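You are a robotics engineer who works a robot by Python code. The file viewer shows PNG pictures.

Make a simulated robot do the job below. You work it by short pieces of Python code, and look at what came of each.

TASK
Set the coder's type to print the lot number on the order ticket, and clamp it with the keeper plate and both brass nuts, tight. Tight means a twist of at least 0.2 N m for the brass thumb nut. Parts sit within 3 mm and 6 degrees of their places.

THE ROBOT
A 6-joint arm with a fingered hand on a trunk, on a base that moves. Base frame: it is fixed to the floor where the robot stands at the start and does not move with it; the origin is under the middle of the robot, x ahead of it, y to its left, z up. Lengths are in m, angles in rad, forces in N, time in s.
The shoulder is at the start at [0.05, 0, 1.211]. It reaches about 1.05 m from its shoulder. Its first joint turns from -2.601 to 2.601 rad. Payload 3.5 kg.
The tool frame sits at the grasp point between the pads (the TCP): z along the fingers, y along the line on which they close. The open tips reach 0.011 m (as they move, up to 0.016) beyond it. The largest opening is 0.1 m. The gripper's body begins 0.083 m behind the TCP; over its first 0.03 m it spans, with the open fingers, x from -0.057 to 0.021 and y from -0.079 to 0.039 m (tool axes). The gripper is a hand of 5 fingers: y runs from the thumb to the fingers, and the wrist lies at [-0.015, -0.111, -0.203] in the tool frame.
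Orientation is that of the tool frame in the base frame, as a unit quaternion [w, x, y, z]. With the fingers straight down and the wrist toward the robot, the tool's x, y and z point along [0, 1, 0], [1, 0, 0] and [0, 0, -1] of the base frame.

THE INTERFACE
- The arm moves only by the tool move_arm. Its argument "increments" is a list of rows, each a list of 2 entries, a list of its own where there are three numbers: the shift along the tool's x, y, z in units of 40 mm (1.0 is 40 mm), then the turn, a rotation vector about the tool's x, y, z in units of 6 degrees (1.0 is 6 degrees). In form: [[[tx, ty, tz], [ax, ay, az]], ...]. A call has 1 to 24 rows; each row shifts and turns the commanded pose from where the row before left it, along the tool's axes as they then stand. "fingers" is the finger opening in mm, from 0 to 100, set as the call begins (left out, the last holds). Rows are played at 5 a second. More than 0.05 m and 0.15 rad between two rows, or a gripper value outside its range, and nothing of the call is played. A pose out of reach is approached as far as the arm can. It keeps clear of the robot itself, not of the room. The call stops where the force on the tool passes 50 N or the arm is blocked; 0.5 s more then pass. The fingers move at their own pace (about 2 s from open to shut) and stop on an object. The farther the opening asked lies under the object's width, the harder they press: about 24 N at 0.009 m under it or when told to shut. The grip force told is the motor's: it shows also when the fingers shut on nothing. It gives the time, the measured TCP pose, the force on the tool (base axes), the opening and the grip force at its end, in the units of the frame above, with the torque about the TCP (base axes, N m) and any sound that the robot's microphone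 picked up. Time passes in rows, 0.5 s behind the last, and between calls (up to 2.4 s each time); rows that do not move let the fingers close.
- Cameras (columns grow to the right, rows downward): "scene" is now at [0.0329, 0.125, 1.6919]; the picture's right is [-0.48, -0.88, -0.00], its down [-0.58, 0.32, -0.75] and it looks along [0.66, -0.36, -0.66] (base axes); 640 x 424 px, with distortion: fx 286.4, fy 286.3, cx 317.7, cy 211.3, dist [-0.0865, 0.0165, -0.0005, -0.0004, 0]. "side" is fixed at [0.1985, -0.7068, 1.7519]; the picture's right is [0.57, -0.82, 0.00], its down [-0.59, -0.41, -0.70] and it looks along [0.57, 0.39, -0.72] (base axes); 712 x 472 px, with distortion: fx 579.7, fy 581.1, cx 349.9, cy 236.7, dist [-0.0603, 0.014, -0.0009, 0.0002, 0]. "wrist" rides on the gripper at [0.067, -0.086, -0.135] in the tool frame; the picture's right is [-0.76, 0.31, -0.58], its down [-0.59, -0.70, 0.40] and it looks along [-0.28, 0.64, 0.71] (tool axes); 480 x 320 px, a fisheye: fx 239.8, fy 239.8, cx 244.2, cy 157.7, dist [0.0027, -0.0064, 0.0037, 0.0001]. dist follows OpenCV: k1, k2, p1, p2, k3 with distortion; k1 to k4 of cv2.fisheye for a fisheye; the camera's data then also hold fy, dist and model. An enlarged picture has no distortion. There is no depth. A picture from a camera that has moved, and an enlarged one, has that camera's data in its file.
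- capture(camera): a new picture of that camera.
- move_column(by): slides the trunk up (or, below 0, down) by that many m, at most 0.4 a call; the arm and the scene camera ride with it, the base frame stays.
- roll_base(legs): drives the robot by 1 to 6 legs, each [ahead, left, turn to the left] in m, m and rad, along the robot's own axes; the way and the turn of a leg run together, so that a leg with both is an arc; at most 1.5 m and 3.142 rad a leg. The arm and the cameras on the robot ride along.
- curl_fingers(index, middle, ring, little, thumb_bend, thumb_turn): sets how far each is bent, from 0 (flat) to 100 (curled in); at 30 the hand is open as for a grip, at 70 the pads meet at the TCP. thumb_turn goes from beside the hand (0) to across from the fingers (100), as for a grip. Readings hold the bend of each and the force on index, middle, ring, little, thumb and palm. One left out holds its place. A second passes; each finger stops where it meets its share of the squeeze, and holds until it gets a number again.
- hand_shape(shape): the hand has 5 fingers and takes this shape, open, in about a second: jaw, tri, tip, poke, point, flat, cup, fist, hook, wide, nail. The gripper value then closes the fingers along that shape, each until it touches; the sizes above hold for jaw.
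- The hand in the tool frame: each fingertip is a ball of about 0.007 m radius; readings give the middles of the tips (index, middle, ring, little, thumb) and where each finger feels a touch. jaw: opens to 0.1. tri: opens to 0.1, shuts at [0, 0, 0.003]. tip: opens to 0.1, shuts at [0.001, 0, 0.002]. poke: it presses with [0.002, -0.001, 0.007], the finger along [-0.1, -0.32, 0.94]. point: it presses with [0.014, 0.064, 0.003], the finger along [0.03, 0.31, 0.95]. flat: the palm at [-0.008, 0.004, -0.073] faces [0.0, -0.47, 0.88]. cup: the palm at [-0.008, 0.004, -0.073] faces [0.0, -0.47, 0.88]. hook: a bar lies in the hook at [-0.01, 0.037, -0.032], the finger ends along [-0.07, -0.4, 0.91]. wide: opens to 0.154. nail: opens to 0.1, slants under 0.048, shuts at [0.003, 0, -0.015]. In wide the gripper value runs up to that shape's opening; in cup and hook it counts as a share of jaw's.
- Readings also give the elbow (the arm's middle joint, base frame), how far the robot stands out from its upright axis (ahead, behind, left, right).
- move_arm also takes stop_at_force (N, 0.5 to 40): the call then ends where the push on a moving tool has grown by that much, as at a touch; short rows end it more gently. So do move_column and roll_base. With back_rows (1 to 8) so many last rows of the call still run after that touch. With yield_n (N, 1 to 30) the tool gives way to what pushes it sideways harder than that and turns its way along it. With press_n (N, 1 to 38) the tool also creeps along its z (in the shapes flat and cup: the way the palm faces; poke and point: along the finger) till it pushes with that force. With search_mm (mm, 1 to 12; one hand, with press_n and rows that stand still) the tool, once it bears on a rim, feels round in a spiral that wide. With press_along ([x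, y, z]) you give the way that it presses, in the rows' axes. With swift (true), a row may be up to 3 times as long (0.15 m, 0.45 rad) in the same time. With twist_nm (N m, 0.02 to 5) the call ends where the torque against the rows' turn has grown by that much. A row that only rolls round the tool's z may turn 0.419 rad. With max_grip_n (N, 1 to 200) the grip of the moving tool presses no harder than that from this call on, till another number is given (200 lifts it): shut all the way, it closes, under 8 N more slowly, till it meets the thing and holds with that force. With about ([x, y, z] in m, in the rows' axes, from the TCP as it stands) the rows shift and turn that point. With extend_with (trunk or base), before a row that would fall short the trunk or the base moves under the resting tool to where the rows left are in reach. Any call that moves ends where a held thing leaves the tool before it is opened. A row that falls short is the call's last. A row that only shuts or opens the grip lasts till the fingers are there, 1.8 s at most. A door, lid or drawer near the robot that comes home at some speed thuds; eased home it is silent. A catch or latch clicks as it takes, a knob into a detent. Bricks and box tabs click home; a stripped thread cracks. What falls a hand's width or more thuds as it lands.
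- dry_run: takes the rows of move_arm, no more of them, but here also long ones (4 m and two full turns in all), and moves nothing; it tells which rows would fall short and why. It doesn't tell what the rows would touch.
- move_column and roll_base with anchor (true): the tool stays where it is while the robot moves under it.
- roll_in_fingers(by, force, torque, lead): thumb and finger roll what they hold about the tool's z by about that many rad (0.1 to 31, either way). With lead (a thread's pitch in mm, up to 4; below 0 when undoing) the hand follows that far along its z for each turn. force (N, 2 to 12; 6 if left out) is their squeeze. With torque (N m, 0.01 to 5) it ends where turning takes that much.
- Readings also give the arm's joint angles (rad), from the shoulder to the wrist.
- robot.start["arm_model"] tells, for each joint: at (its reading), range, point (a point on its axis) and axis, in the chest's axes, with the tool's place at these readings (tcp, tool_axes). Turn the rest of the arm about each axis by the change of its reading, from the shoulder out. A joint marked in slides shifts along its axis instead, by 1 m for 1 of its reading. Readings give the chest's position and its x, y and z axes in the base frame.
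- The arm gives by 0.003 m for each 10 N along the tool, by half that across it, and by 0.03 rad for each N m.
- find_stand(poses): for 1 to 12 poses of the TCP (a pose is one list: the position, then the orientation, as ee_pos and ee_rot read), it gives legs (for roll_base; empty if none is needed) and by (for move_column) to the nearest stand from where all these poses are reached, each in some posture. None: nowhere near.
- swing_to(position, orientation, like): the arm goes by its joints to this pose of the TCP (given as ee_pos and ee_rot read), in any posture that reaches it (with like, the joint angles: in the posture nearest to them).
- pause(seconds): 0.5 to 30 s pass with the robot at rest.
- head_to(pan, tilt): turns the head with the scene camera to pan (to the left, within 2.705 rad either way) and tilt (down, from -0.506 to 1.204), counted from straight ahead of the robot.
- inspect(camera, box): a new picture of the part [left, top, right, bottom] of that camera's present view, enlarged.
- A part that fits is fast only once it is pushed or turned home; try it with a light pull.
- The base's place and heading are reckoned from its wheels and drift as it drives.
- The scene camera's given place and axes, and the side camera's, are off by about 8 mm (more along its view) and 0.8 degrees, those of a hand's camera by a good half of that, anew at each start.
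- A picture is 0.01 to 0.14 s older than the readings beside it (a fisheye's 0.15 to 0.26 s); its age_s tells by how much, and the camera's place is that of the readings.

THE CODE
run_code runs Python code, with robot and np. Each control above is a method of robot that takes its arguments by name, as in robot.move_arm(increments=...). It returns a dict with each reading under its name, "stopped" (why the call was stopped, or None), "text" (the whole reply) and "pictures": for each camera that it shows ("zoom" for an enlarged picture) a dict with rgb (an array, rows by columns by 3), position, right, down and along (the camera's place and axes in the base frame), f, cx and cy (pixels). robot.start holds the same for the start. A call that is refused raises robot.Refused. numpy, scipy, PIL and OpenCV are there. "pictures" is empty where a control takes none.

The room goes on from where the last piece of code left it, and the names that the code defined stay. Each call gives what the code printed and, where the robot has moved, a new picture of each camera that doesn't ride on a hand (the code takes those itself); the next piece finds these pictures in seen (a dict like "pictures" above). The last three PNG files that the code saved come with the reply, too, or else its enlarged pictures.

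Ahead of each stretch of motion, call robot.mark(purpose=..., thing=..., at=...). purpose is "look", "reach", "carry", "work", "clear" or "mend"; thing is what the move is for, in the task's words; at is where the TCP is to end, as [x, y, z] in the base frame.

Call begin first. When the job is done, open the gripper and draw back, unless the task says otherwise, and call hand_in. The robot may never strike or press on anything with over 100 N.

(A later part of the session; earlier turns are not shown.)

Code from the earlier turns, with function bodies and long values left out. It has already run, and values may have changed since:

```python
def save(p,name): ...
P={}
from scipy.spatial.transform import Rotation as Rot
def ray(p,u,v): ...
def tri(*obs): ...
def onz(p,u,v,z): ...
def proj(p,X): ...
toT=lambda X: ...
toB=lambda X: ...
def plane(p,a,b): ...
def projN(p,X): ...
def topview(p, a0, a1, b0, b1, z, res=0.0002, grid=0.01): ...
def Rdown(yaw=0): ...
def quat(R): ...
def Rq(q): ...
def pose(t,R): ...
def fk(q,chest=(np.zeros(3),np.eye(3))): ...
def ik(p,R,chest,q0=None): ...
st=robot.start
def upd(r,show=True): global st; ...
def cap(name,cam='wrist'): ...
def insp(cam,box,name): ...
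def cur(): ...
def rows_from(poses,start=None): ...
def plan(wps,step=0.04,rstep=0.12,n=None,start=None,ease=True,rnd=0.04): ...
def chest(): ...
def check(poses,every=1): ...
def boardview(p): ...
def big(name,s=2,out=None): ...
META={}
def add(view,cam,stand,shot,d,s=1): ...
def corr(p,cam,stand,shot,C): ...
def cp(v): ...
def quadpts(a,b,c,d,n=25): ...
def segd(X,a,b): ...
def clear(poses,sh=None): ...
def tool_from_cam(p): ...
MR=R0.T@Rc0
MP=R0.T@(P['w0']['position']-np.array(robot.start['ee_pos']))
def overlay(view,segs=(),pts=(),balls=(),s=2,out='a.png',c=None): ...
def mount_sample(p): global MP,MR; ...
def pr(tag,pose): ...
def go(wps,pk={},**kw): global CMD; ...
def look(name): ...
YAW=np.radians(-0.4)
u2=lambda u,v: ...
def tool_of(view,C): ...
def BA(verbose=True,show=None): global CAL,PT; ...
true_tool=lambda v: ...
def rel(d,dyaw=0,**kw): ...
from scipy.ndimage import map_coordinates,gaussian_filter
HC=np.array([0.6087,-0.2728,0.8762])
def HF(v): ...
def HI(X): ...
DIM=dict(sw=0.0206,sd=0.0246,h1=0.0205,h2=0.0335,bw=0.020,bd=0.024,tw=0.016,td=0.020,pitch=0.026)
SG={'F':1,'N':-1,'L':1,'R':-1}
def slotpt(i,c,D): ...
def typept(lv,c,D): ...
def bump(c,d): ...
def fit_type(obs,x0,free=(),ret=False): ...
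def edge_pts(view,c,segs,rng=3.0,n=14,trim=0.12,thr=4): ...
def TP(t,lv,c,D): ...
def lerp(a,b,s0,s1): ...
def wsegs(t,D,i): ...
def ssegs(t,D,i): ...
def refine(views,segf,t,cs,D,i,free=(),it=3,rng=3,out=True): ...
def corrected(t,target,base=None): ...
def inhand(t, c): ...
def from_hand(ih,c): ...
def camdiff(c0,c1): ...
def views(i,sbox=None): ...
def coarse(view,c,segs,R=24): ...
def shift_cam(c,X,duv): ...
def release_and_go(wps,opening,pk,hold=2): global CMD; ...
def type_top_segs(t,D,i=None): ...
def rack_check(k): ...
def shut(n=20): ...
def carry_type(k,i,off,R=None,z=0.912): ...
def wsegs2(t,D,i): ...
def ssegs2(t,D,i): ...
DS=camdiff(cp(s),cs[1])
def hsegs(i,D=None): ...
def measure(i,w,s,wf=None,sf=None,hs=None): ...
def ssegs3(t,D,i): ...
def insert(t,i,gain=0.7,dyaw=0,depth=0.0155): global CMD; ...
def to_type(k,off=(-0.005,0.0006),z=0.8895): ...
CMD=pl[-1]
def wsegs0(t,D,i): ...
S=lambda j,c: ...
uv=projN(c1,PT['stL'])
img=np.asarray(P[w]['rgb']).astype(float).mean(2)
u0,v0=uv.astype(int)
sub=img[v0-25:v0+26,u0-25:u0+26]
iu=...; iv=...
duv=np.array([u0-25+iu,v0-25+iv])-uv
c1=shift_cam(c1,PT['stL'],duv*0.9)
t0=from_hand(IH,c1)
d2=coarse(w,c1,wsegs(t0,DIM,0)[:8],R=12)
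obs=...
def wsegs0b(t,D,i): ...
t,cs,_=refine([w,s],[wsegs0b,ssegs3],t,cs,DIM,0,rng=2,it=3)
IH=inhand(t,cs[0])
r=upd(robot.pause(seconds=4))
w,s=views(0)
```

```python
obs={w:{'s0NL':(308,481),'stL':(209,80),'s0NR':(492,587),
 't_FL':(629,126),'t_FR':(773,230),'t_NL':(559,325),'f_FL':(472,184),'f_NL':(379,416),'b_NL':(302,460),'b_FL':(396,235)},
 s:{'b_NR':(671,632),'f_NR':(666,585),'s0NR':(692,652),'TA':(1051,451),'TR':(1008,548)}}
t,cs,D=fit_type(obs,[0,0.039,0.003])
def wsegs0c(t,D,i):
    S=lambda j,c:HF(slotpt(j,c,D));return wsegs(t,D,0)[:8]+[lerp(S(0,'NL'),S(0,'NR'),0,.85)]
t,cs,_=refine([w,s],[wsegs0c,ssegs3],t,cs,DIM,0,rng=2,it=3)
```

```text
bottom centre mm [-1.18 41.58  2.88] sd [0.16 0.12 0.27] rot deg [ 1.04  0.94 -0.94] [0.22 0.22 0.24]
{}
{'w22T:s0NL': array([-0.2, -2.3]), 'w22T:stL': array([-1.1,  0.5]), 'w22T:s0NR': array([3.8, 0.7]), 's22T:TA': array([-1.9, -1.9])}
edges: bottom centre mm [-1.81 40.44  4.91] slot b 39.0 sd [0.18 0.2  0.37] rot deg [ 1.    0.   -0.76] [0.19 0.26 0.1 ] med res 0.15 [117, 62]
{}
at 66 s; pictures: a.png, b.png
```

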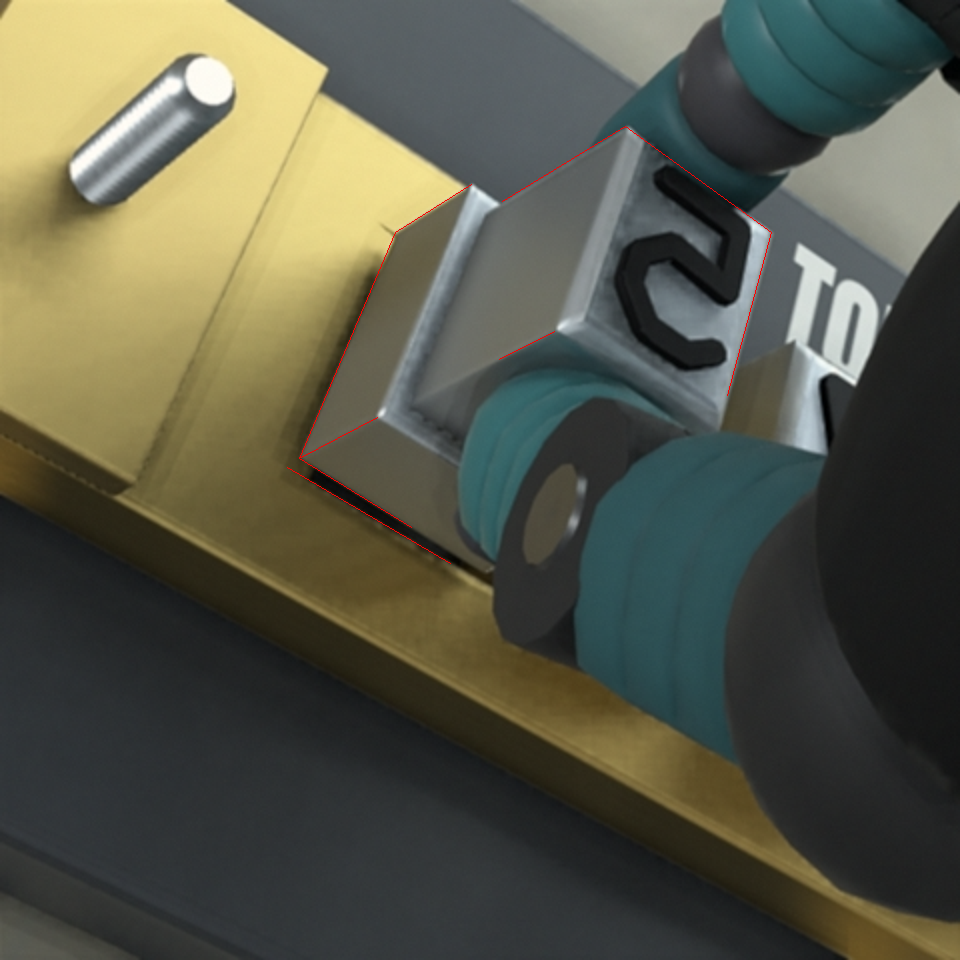

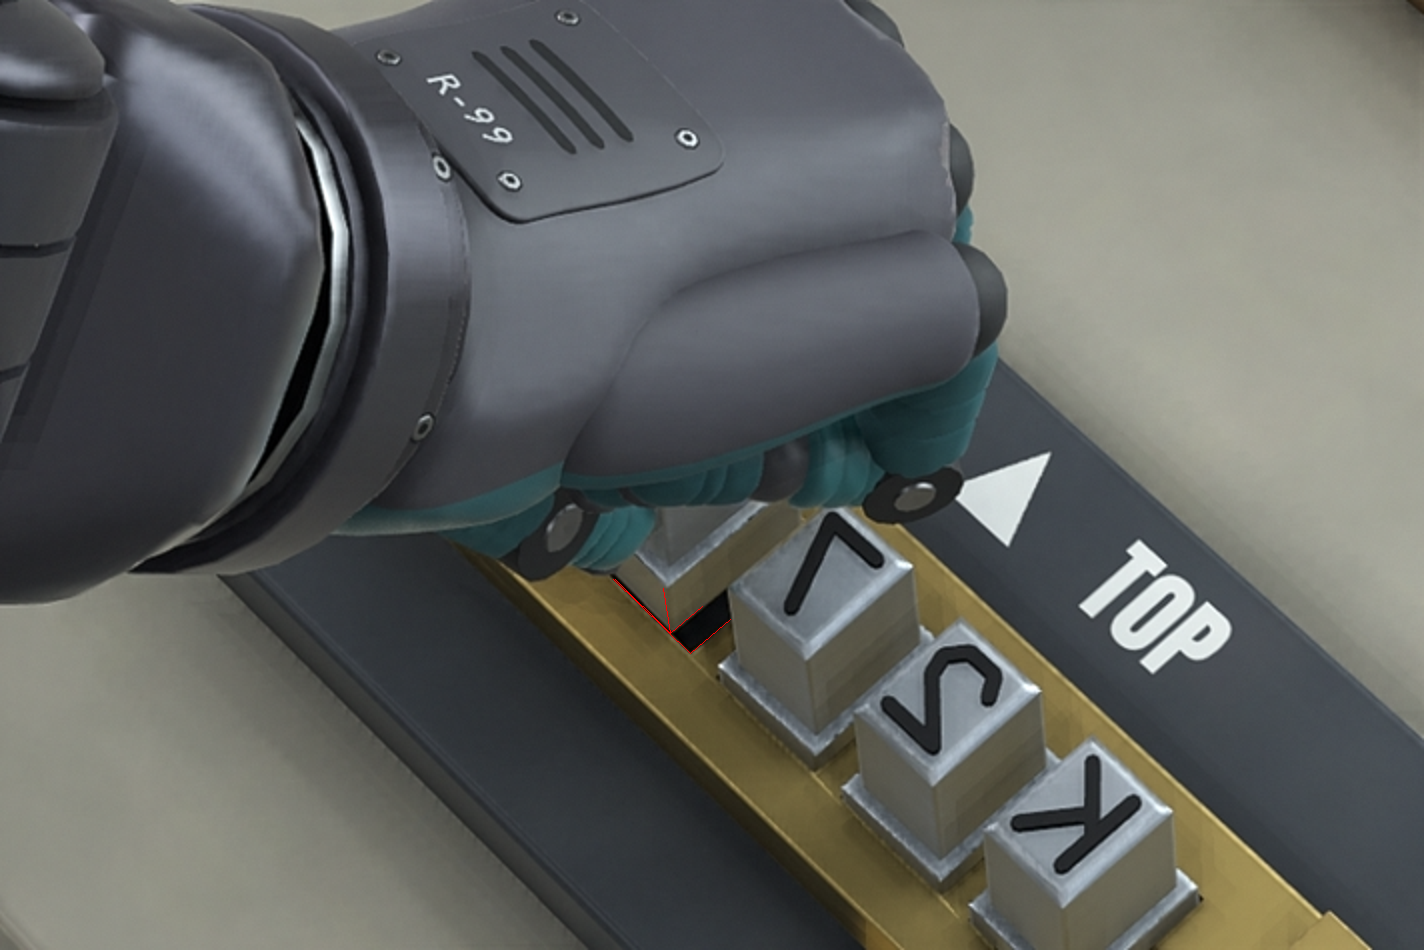

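```python
t=np.r_[-0.001,0.0416,0.0025,np.radians([1.0,0.3,-0.3])]
r=go([corrected(t,[-0.0001,0.0391,0.002])],pk=dict(n=2),hold=2)
w,s=views(0);big(w);big(s)
```

```text
t 66.9 T [ 0.6075 -0.2365  0.9067] yaw -3.15 tilt [ 3.05 -0.88] F [-0.3 -0.1  0.4] Tq [ 0.012 -0.008 -0.01 ] open 0.0174 grip 19.8 stop None
at 67 s; pictures: scene, side, s23T.png, w23T_b.png, s23T_b.png
```

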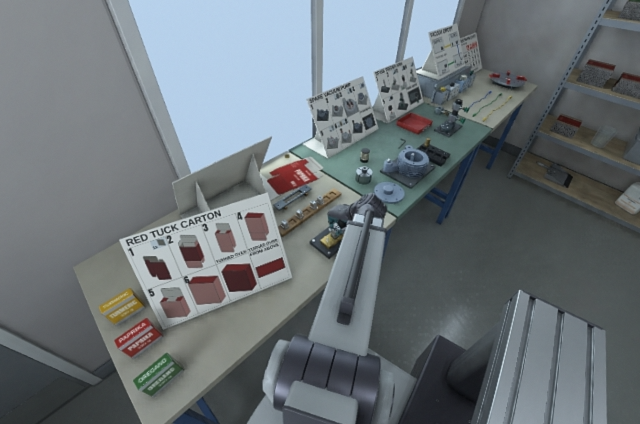

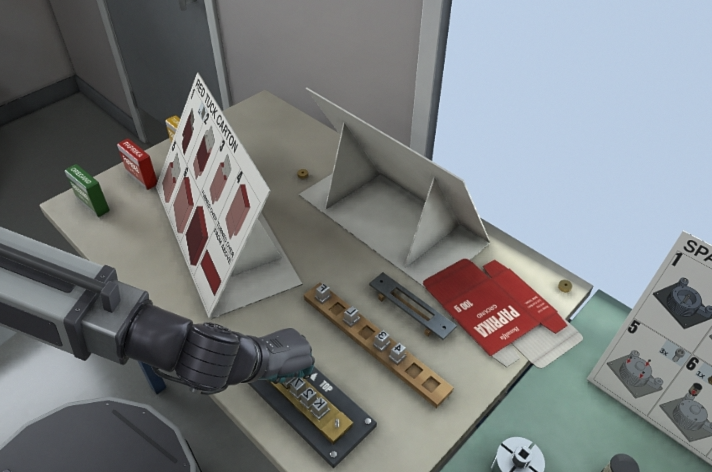

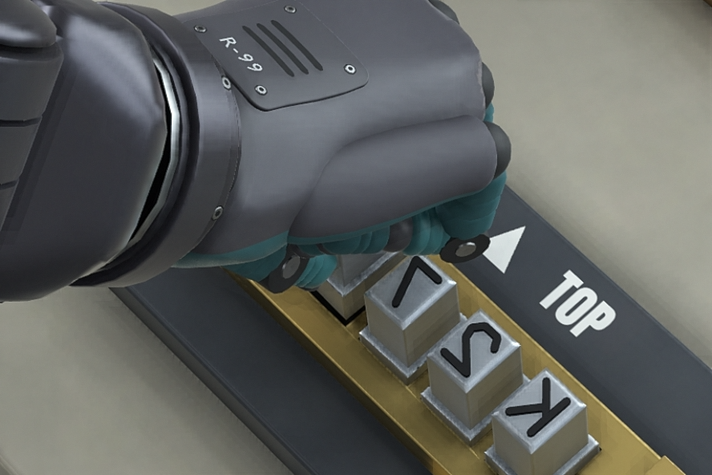

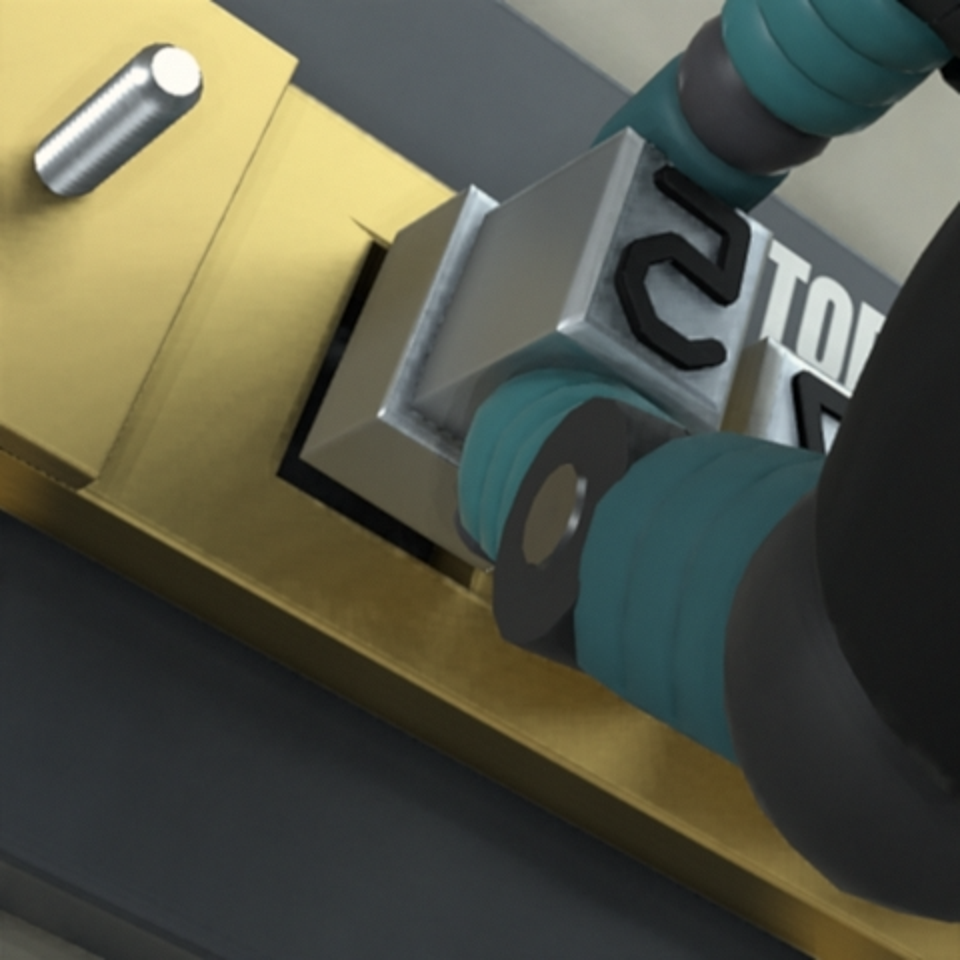

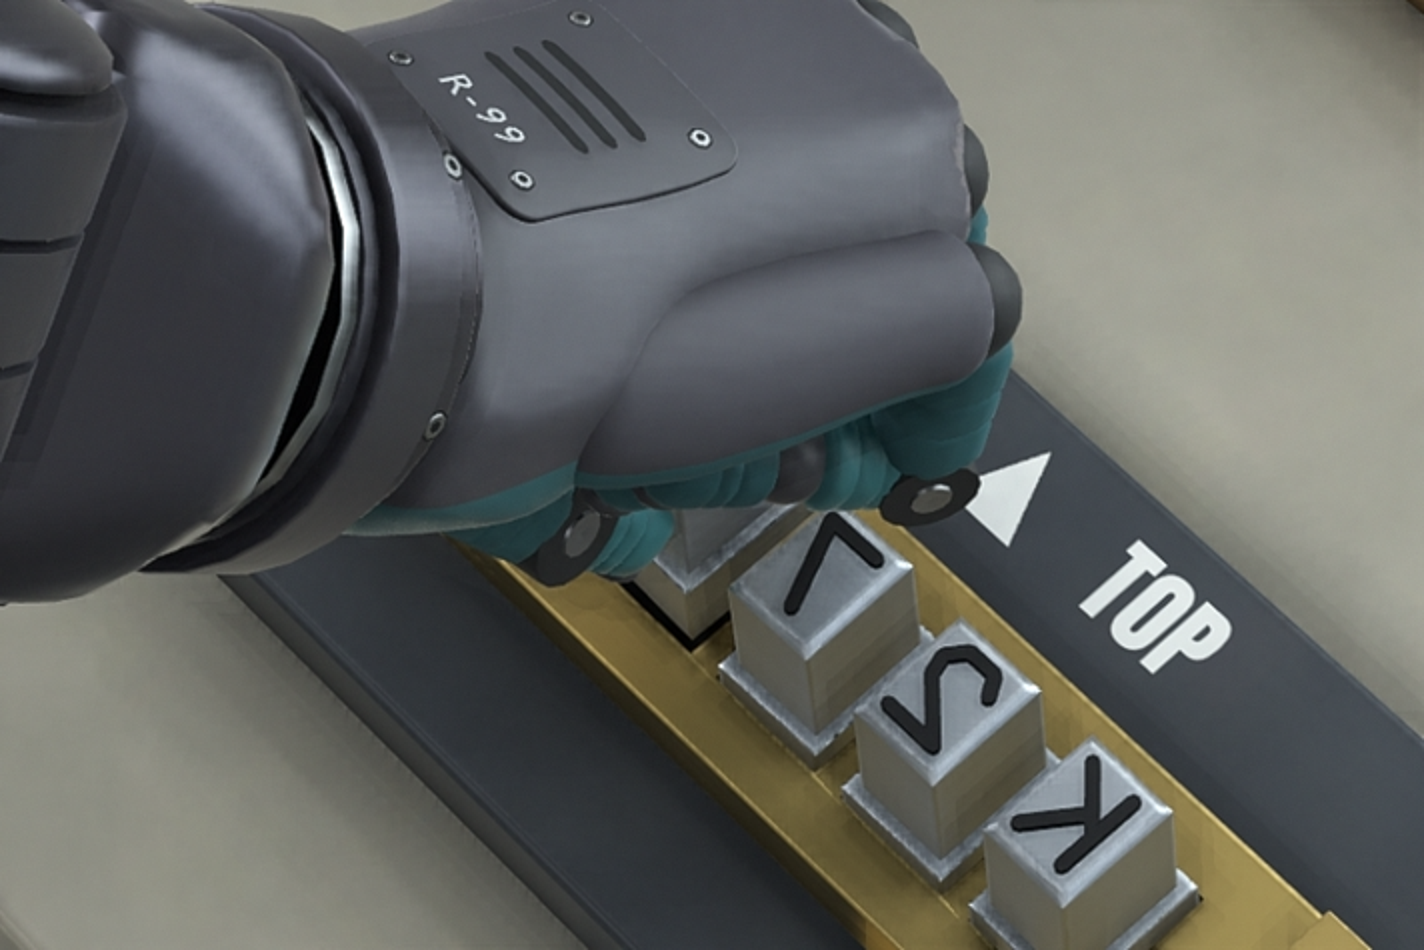

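```python
obs={w:{'s0FL':(373,239),'s0NL':(276,475),'stL':(176,70),'s0NR':(470,591),
 't_FL':(629,126),'t_FR':(773,230),'t_NL':(559,325),'f_FL':(472,184),'f_NL':(379,416),'b_NL':(300,458),'b_FL':(396,235)},
 s:{'b_NR':(691,640),'f_NR':(684,591),'s0NR':(692,652),'TA':(1051,451),'TR':(1008,548)}}
t,cs,D=fit_type(obs,[0,0.039,0.003])
t,cs,_=refine([w,s],[wsegs0,ssegs3],t,cs,DIM,0,rng=2,it=3,out=False)
if np.hypot(t[0],t[1]-0.039)<0.001 and np.abs(np.degrees(t[3:])).max()<1.5:
    t[3:5]*=0.3
    r=insert(t,0,gain=0.8,depth=0.016)
    w,s=views(0);big(w);big(s)
```

```text
bottom centre mm [ 0.29 38.83  2.49] sd [0.15 0.11 0.24] rot deg [ 0.44  0.81 -1.12] [0.21 0.21 0.22]
{}
{'w23T:t_FL': array([-0.2, -1.2]), 's23T:TA': array([-2.4, -1.8])}
edges: bottom centre mm [ 0.61 38.77  2.32] slot b 39.0 sd [0.06 0.04 0.1 ] rot deg [ 0.3  -0.41 -0.91] [0.19 0.27 0.11] med res 0.19 [134, 67]
{}
t 69.0 T [ 0.6074 -0.2368  0.8962] yaw -2.17 tilt [ 3.05 -0.69] F [ 0.8 -0.9  1. ] Tq [ 0.012 -0.008  0.   ] open 0.0161 grip 20.3 stop stopped in row 8: the force on the tool changed by as much as was asked; the commanded pose now lies on the row's line, as far along as the tool got
sank mm 10.5 [17.8, 0.1, 0.0, 0.0, 17.2, 0.1]
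at 69 s; pictures: scene, side, s24T.png, w24T_b.png, s24T_b.png
```

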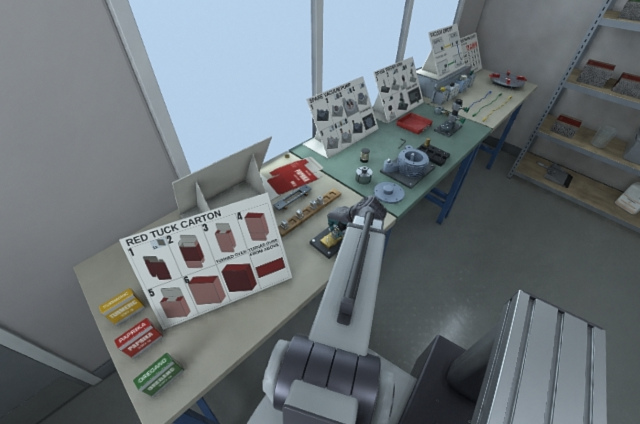

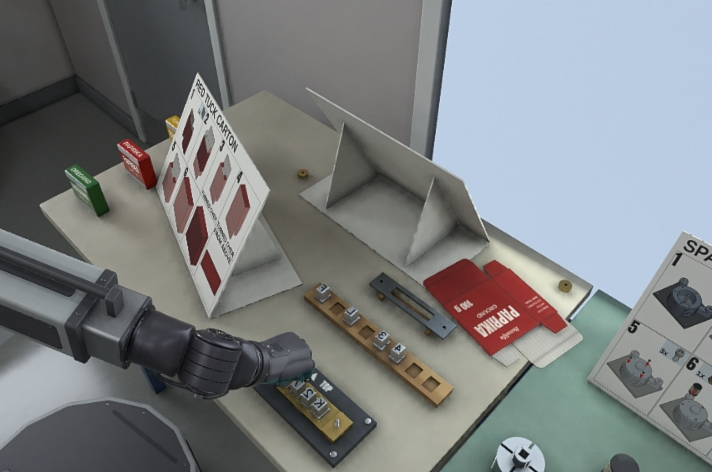

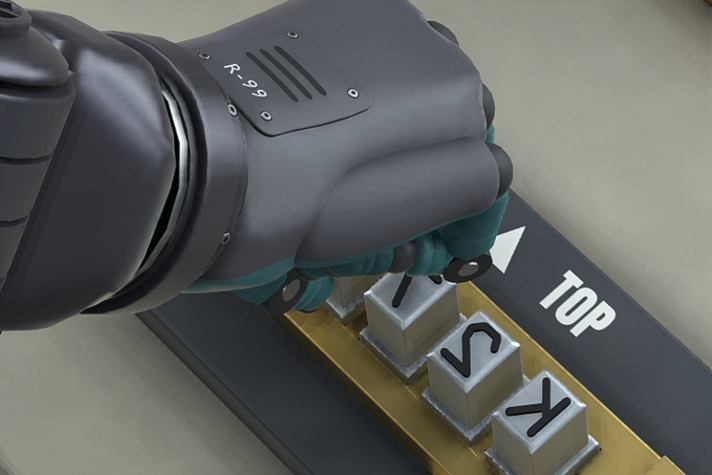

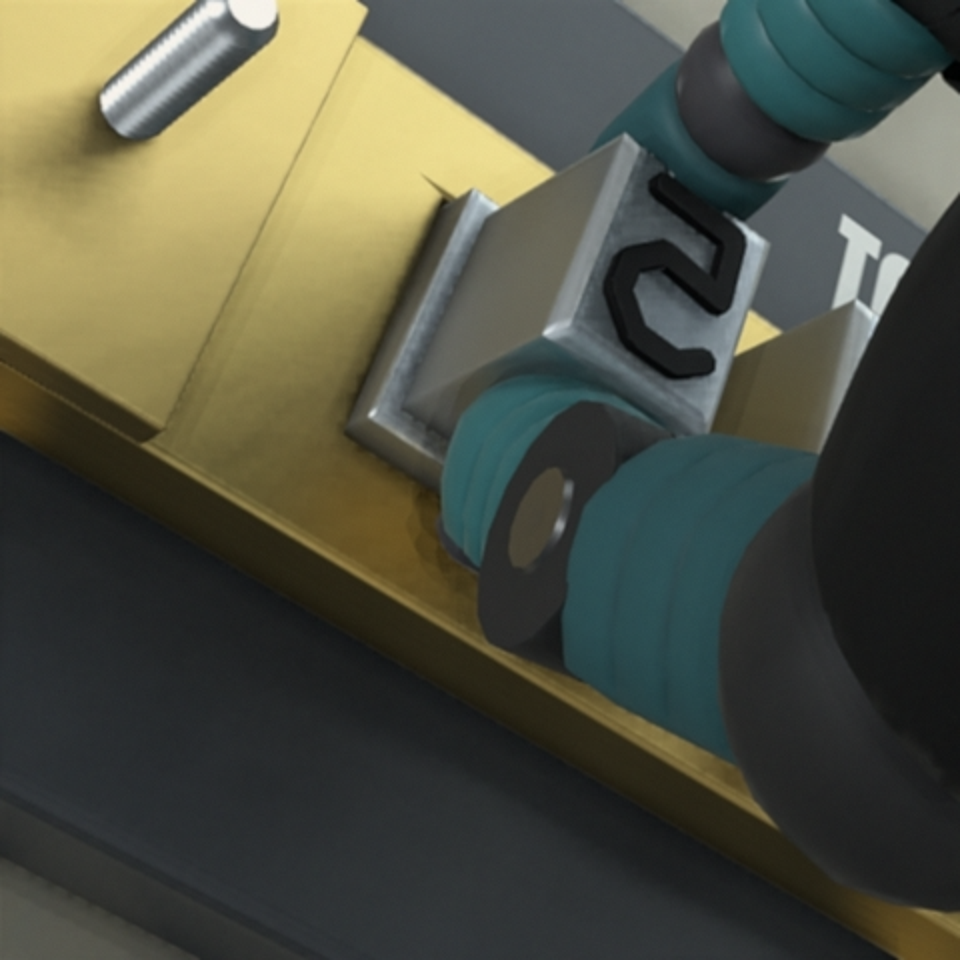

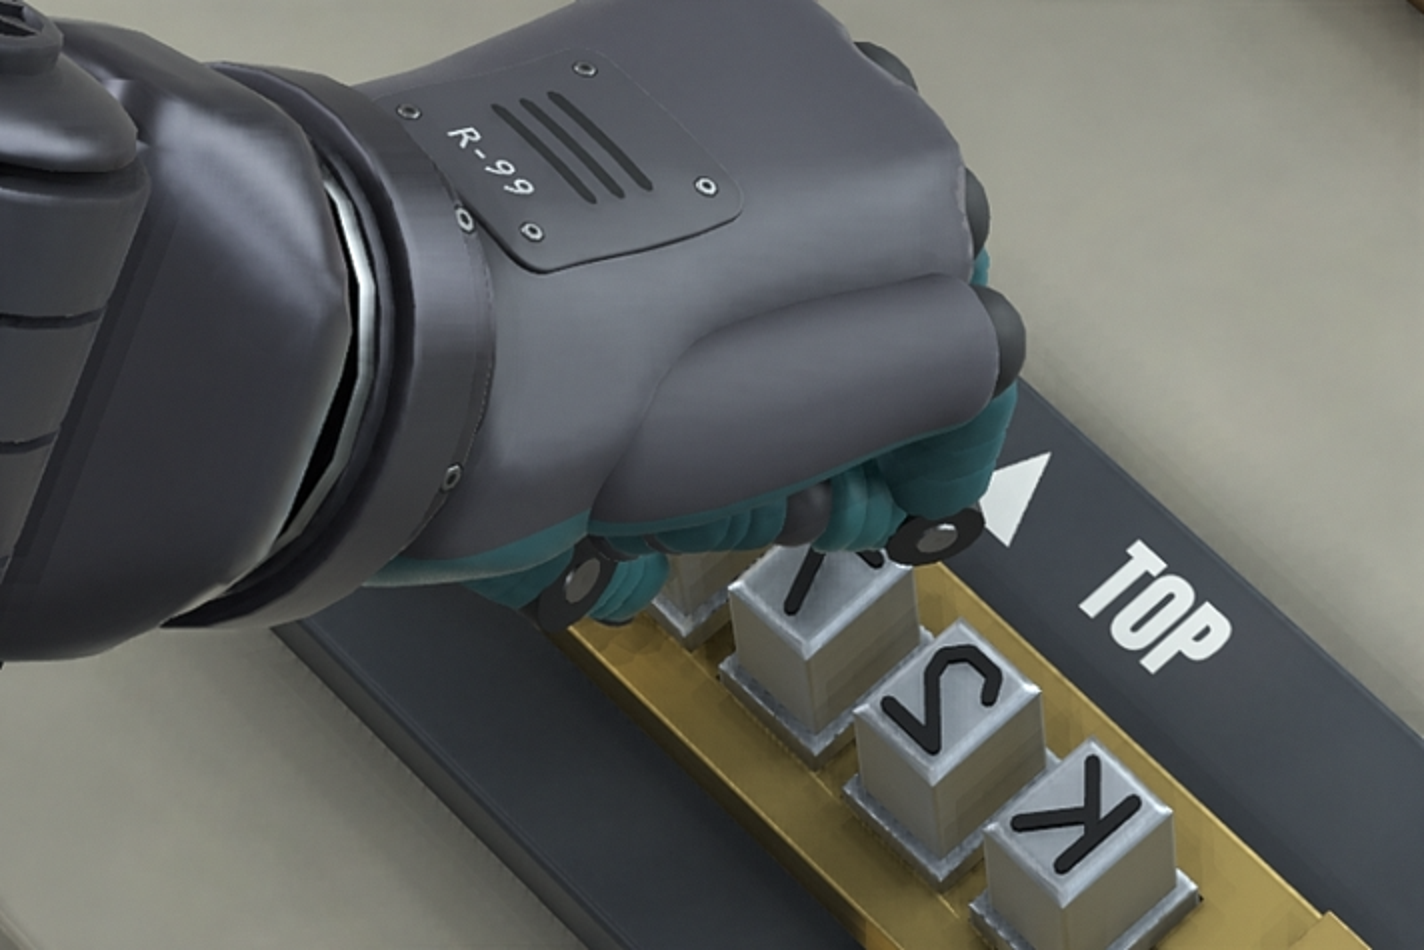

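```python
pr('cmd at seat',CMD)
print('fin',toT(onz(cp('s_board'),300,358,0.856)),toT(onz(cp('s_board'),157,252,0.856)))
c=toT(CMD[0]);KC=np.array([0.8837,-0.275,0.8705])
robot.mark(purpose='reach',thing='keeper plate',at=list(map(float,toB([KC[0],KC[1],0.873]))))
r=release_and_go([([c[0],c[1],0.95],CMD[1]),([0.865,-0.274,0.95],Rdown(YAW)),([0.881,-0.274,0.925],Rdown(YAW))],40,dict(step=0.035,rnd=0.025),hold=0)
r=upd(robot.hand_shape(shape='tri'));print(r['fingertips'])
look('w25');insp('wrist',[140,130,300,290],'w25K');META['w25K']=('wrist',1,'w25');big('w25K')
insp('side',[250,345,368,444],'s25H');META['s25H']=('side',0,'S');big('s25H')
```

```text
cmd at seat [ 0.6055 -0.2355  0.8945] yaw -1.93 tilt [ 3.19 -1.03]
fin [ 0.9571 -0.1991  0.856 ] [0.9677 0.0429 0.856 ]
t 73.1 T [ 0.8816 -0.2763  0.9254] yaw -0.31 tilt [-0.11  0.4 ] F [ 0.1  0.  -0.5] Tq [-0.021  0.006 -0.08 ] open 0.041 grip 0.1 stop None
t 74.0 T [ 0.8815 -0.2764  0.9257] yaw -0.31 tilt [-0.03  0.32] F [ 0.8  0.4 -0.1] Tq [ 0.028  0.015 -0.03 ] open 0.0964 grip 0.1 stop None
[[0.0082, 0.0559, 0.0003], [-0.0088, 0.0502, 0.0047], [-0.0245, -0.0165, -0.0405], [-0.0328, -0.0157, -0.0489], [-0.0004, -0.0572, 0.0025]]
cam-derived [ 0.8834 -0.2762  0.927 ] yaw -0.39 tilt [-0.02  0.26]
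commanded   [ 0.881 -0.274  0.925] yaw -0.40 tilt [0. 0.]
at 74 s; pictures: scene, side, w25K_b.png, s25H.png, s25H_b.png
```

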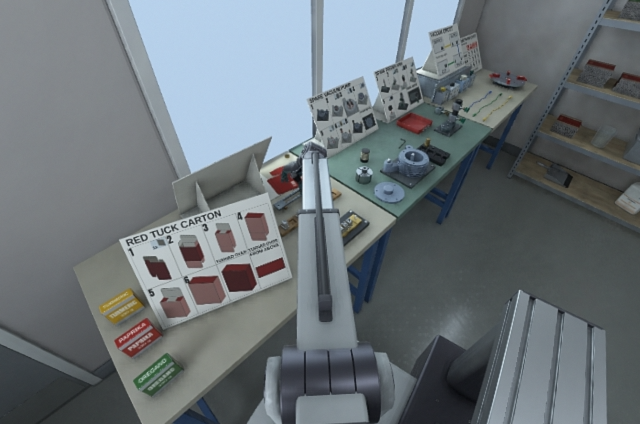

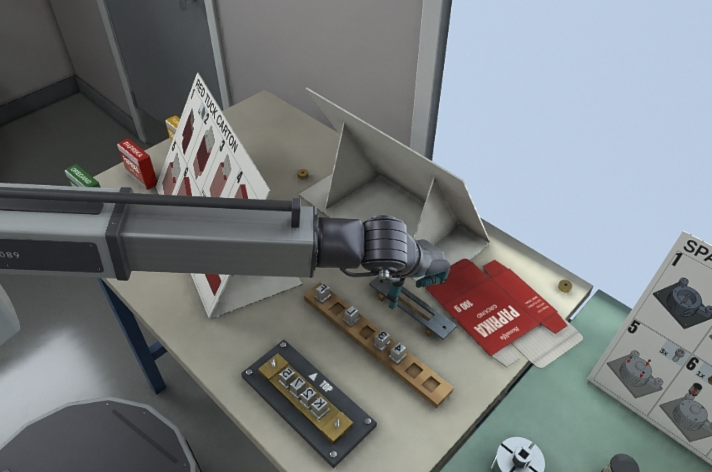

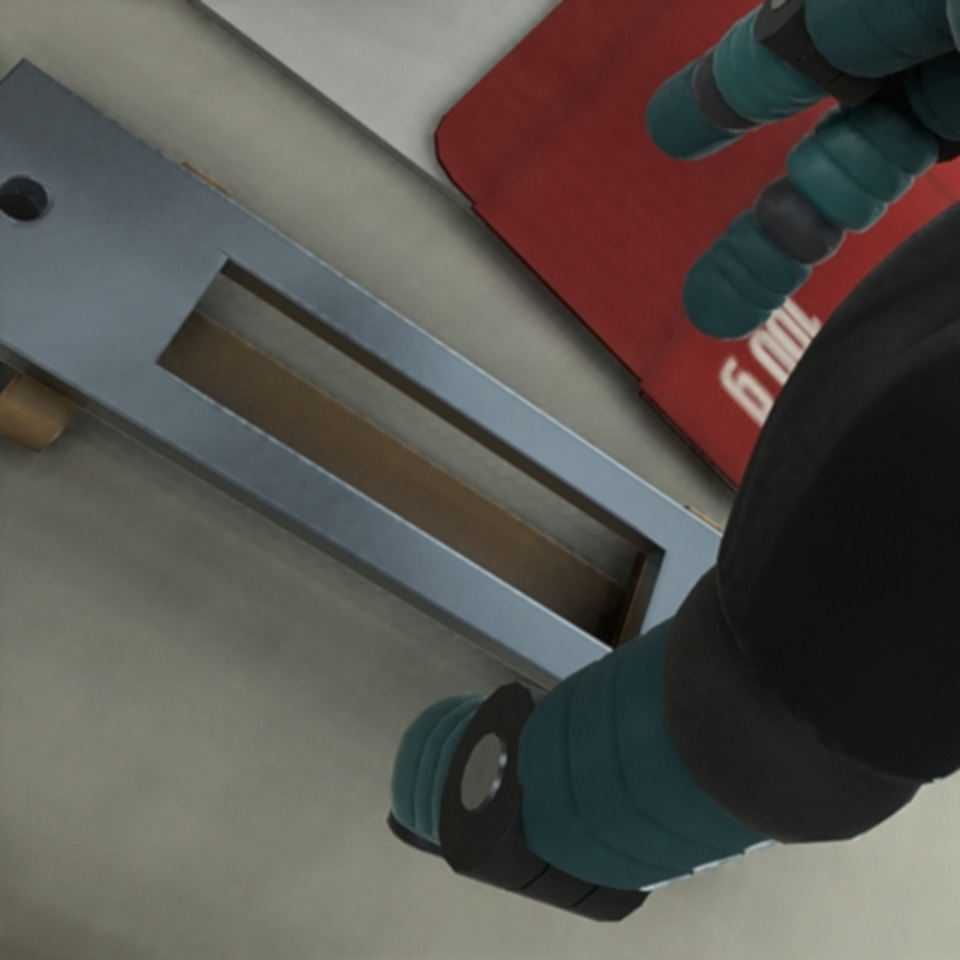

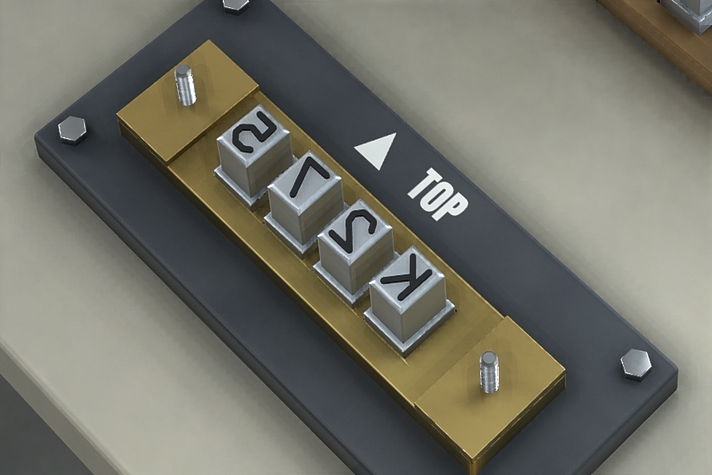

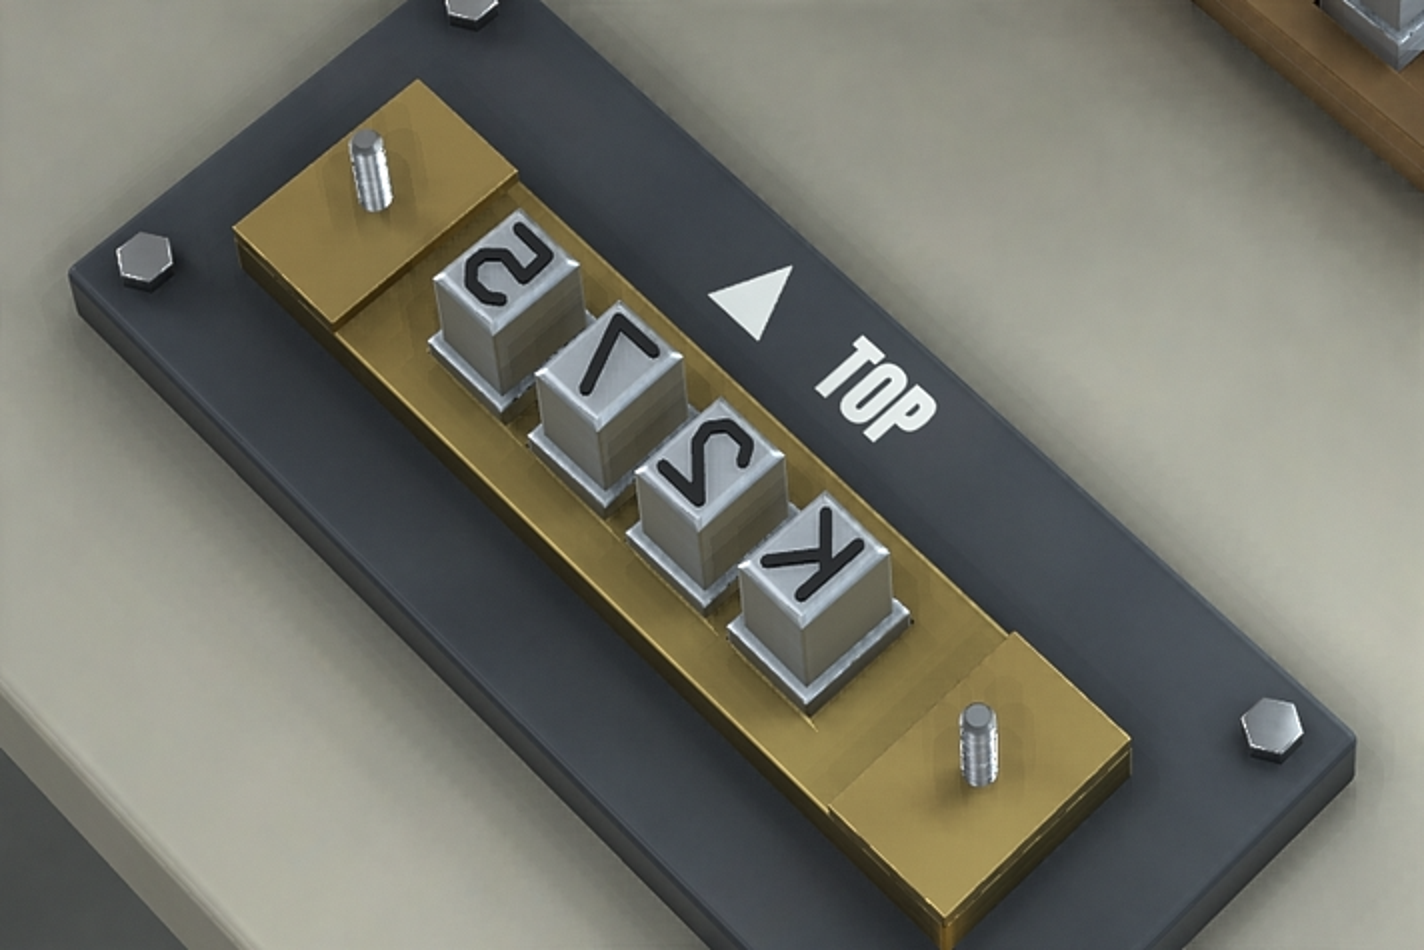

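```python
add('w25K','wrist',1,'w25',dict(wFL=(227,258),wNL=(156,362),wFR=(666,551),wNR=(615,651),kFL=(23,58),kL=(25,198)),2)
add('w3R','wrist',1,'w3',dict(wFL=(705,228),wNL=(698,297)),2);add('w3N','wrist',1,'w3',dict(wFR=(446,724),wNR=(448,809)),2)
add('c2W','scene',1,'c2',dict(wFL=(272,248),wNL=(303,270),wFR=(435,144),wNR=(467,166)),2)
add('s4T','side',0,'S',dict(kFL=(1178,204),kNL=(1021,331),kL=(1158,315),wFL=(1341,380),wNL=(1255,452)),2)
add('s25H','side',0,'S',dict(stL=(367,140),stR=(978,716),bNL=(146,257),bFR=(1272,726),pLFL=(418,79),pLNL=(233,228),pRFR=(1131,738),pRNR=(944,918),TA=(793,264),TL=(708,295),TR=(761,341)),2)
add('w20W','wrist',1,'w20',dict(stL=(446,276),bFL=(346,34),pLFL=(371,155),pLNL=(188,416),s0NL=(510,537),s0FL=(580,388)),2)
HC0=HC.copy();PT0=dict(PT);CAL0=CAL
BA(show=['kFL','kFR','kNL','kNR','kL','kR','wFL','wFR','wNL','wNR','stL','stR','s0FL','s0NL','s3FR','s3NR','pLFL','pLNL','pRFR','pRNR','nL','nR','bFL','bFR','bNL','bNR'])
o,d=ray(cp('w4K'),*u2(404,597));X=PT['kNL'];print('thickness',min((np.linalg.norm(np.cross(X-[0,0,h]-o,d)),h) for h in np.arange(0,0.01,0.0001)))
pr('tool',true_tool('w25K'))
```

```text
wrist [-0.0008  0.0012  0.0042  0.0056  0.0029 -0.002 ] sd [0.0006 0.0005 0.0008 0.0018 0.0021 0.0019]
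scene [ 0.0024 -0.0034 -0.0079 -0.0011  0.007   0.0045] sd [0.0021 0.0024 0.0023 0.0025 0.0024 0.0023]
side [ 0.0034 -0.0032  0.0063 -0.0024 -0.002   0.0035] sd [0.0021 0.0021 0.002  0.002  0.002  0.0018]
{0: array([-0.0029, -0.0025, -0.001 ])}
  c0 [ 0.3  0.  -0.1  0.5 -0.7  0.5]
  c2 [-0.3  0.1  0.3 -0.2  1.  -0.7]
  w0 [-0.4 -0.   0.3 -0.6 -2.8  1.3]
  w1 [ 0.8  0.1 -0.3 -0.4  0.4  0.6]
  w2 [-0.1  0.1  0.1 -0.7  0.7 -0.8]
  w20 [-1.1 -0.3 -0.2  0.   0.7 -0.7]
  w25 [-1.   0.5  0.5 -0.1  1.6  0.3]
  w3 [-0.3 -0.4 -1.1  2.   0.7 -1.3]
  w4 [ 0.7 -0.1  0.1  0.5 -0.5  0.5]
  w5 [ 1.4 -0.   0.2 -0.5 -1.5  0.2]
[('sa', 0.79, {'pRFR': array([-0. , -3.1])}), ('w1H', 0.56, {}), ('c2W', 0.47, {}), ('w1R', 0.97, {'KNL': array([-2.5, -1.4]), 'ZFR': array([0.2, 2.1])}), ('sb', 0.61, {}), ('i_wH', 0.83, {'pRNR': array([-0.4, -2.5])}), ('i_wR', 0.35, {}), ('c_work', 0.24, {}), ('i_cB', 0.34, {}), ('s_board', 0.38, {}), ('s_nR', 0.09, {}), ('w2nL', 0.05, {}), ('w2T', 0.15, {}), ('w2nR', 0.1, {}), ('c2B', 0.59, {}), ('w3N', 1.01, {'wNR': array([-3.3, -0.7])}), ('w3B', 0.46, {}), ('w3R', 0.49, {}), ('s_r1', 0.43, {}), ('s_r2', 0.25, {}), ('w4T', 0.2, {}), ('w4K', 0.41, {}), ('w5T', 0.29, {}), ('w25K', 0.87, {'wNR': array([2.4, 0.9])}), ('s4T', 1.18, {'kNL': array([-2.,  3.])}), ('s25H', 0.56, {}), ('w20W', 0.29, {}), ('tip0', 1.51, {'w4T': array([-2.1,  0.5])}), ('tip1', 0.7, {}), ('tip2', 3.09, {'s4T': array([-1.6, -4.1])}), ('tip3', 1.58, {'s3F': array([-0.1,  2.2])})]
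kFL [ 0.9049 -0.1832  0.8699] [0.7 0.6 1. ]
kFR [ 0.9035 -0.3676  0.8695] [0.8 0.7 1.2]
kNL [ 0.8658 -0.183   0.8695] [0.8 0.6 1. ]
kNR [ 0.864  -0.3675  0.8693] [0.7 0.7 1.1]
kL [ 0.8849 -0.1969  0.8704] [0.7 0.6 1. ]
kR [ 0.8837 -0.3533  0.8694] [0.7 0.7 1.1]
wFL [ 0.8953 -0.2272  0.8699] [0.7 0.6 1.1]
wFR [ 0.8943 -0.3238  0.8698] [1.5 2.  2.9]
wNL [ 0.8742 -0.2271  0.8703] [0.7 0.6 1. ]
wNR [ 0.8741 -0.3226  0.8678] [1.2 1.9 2.7]
stL [ 0.6094 -0.1945  0.8998] [0.6 0.6 0.9]
stR [ 0.608  -0.3509  0.8994] [0.7 0.7 0.9]
s0FL [ 0.6214 -0.2236  0.8758] [0.6 0.6 0.9]
s0NL [ 0.597  -0.2237  0.8754] [0.7 0.6 0.9]
s3FR [ 0.6205 -0.322   0.8762] [0.7 0.7 1. ]
s3NR [ 0.5964 -0.3222  0.876 ] [0.7 0.7 1. ]
pLFL [ 0.6317 -0.1806  0.8794] [0.6 0.6 0.9]
pLNL [ 0.5871 -0.1804  0.8801] [0.7 0.6 0.9]
pRFR [ 0.6296 -0.3651  0.8794] [0.7 0.7 1. ]
pRNR [ 0.5859 -0.3649  0.879 ] [0.7 0.7 1. ]
nL [1.0096 0.1652 0.8638] [1.1 0.9 1.9]
nR [ 1.1379 -0.4626  0.8607] [1.1 1.  1.4]
bFL [ 0.6535 -0.1685  0.8702] [0.6 0.6 0.9]
bFR [ 0.6516 -0.3773  0.8698] [0.7 0.7 1. ]
bNL [ 0.5753 -0.1681  0.8706] [0.7 0.7 1. ]
bNR [ 0.5735 -0.3765  0.8699] [0.7 0.7 1. ]
thickness (np.float64(0.00011139665261200281), np.float64(0.0059))
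tool [ 0.8821 -0.2759  0.9273] yaw -0.37 tilt [-0.11  0.24]
at 74 s; pictures: none, as the robot has not moved
```

```python
r=go([([0.8824,-0.2733,0.8687],Rdown(YAW))],pk=dict(step=0.014),fingers=56,hold=2);print(r['fingertips'],r['finger forces'])
KD=dict(L=0.1844,W=0.0396,wl=0.0964,ww=0.0211,th=0.0058,hx=0.0782,hr=0.0032)
def KP(t,v): return HF(t[:3]+Rot.from_rotvec(t[3:]).apply(v))   # origin: centre of the top face
def kc(c,kind,z=0): 
    return np.array([SG[c[0]]*(KD['W'] if kind=='o' else KD['ww'])/2,SG[c[1]]*(KD['L'] if kind=='o' else KD['wl'])/2,z])
def ksegs_all(t,D=None,i=None):
    L=[]
    for kind in 'ow':
        q=[KP(t,kc(c,kind)) for c in ['FL','FR','NR','NL']];L+=[(q[j],q[(j+1)%4]) for j in range(4)]
    return L
tk0=np.r_[HI(toB([0.8843,-0.2752,0.8698])),0,0,0]
insp('wrist',[120,80,320,280],'w26K');META['w26K']=('wrist',1,'w26');c=cp('w26K')
duv=coarse('w26K',c,[ksegs_all(tk0)[j] for j in (3,7)]+[lerp(*ksegs_all(tk0)[j],0,.4) for j in (0,4)]+[lerp(*ksegs_all(tk0)[6],.6,1)],R=10);c=shift_cam(c,KP(tk0,[0,0.05,0]),duv)
def tool_of_cam(c):
    Rc=np.stack([c['right'],c['down'],c['along']],1);d=CAL['cam']['wrist'];Rn=Rc@Rot.from_rotvec(d[3:]).as_matrix().T;R=Rn@MR.T;return c['position']-Rn@d[:3]-R@MP,R
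p,R=tool_of_cam(c);print(duv,'plate top centre in tool',(R.T@(KP(tk0,[0,0,0])-p)*1000).round(1))
overlay('w26K',segs=ksegs_all(tk0),c=c)
insp('side',[355,265,473,344],'s26K');big('s26K')
```

```text
t 75.8 T [ 0.8843 -0.274   0.8692] yaw -0.31 tilt [-0.03  0.32] F [0.6 0.7 0.5] Tq [0.01  0.002 0.03 ] open 0.0571 grip 0.1 stop None
[[0.0091, 0.0346, 0.0033], [-0.0087, 0.0342, 0.0035], [-0.0245, -0.0165, -0.0405], [-0.0328, -0.0157, -0.0489], [0.0001, -0.0357, 0.0031]] [0.1, 0.0, 0.0, 0.0, 0.0, 0.0]
[ 0. -4.] plate top centre in tool [-0.6  0.2 -0.2]
at 76 s; pictures: scene, side, a.png, s26K.png, s26K_b.png
```

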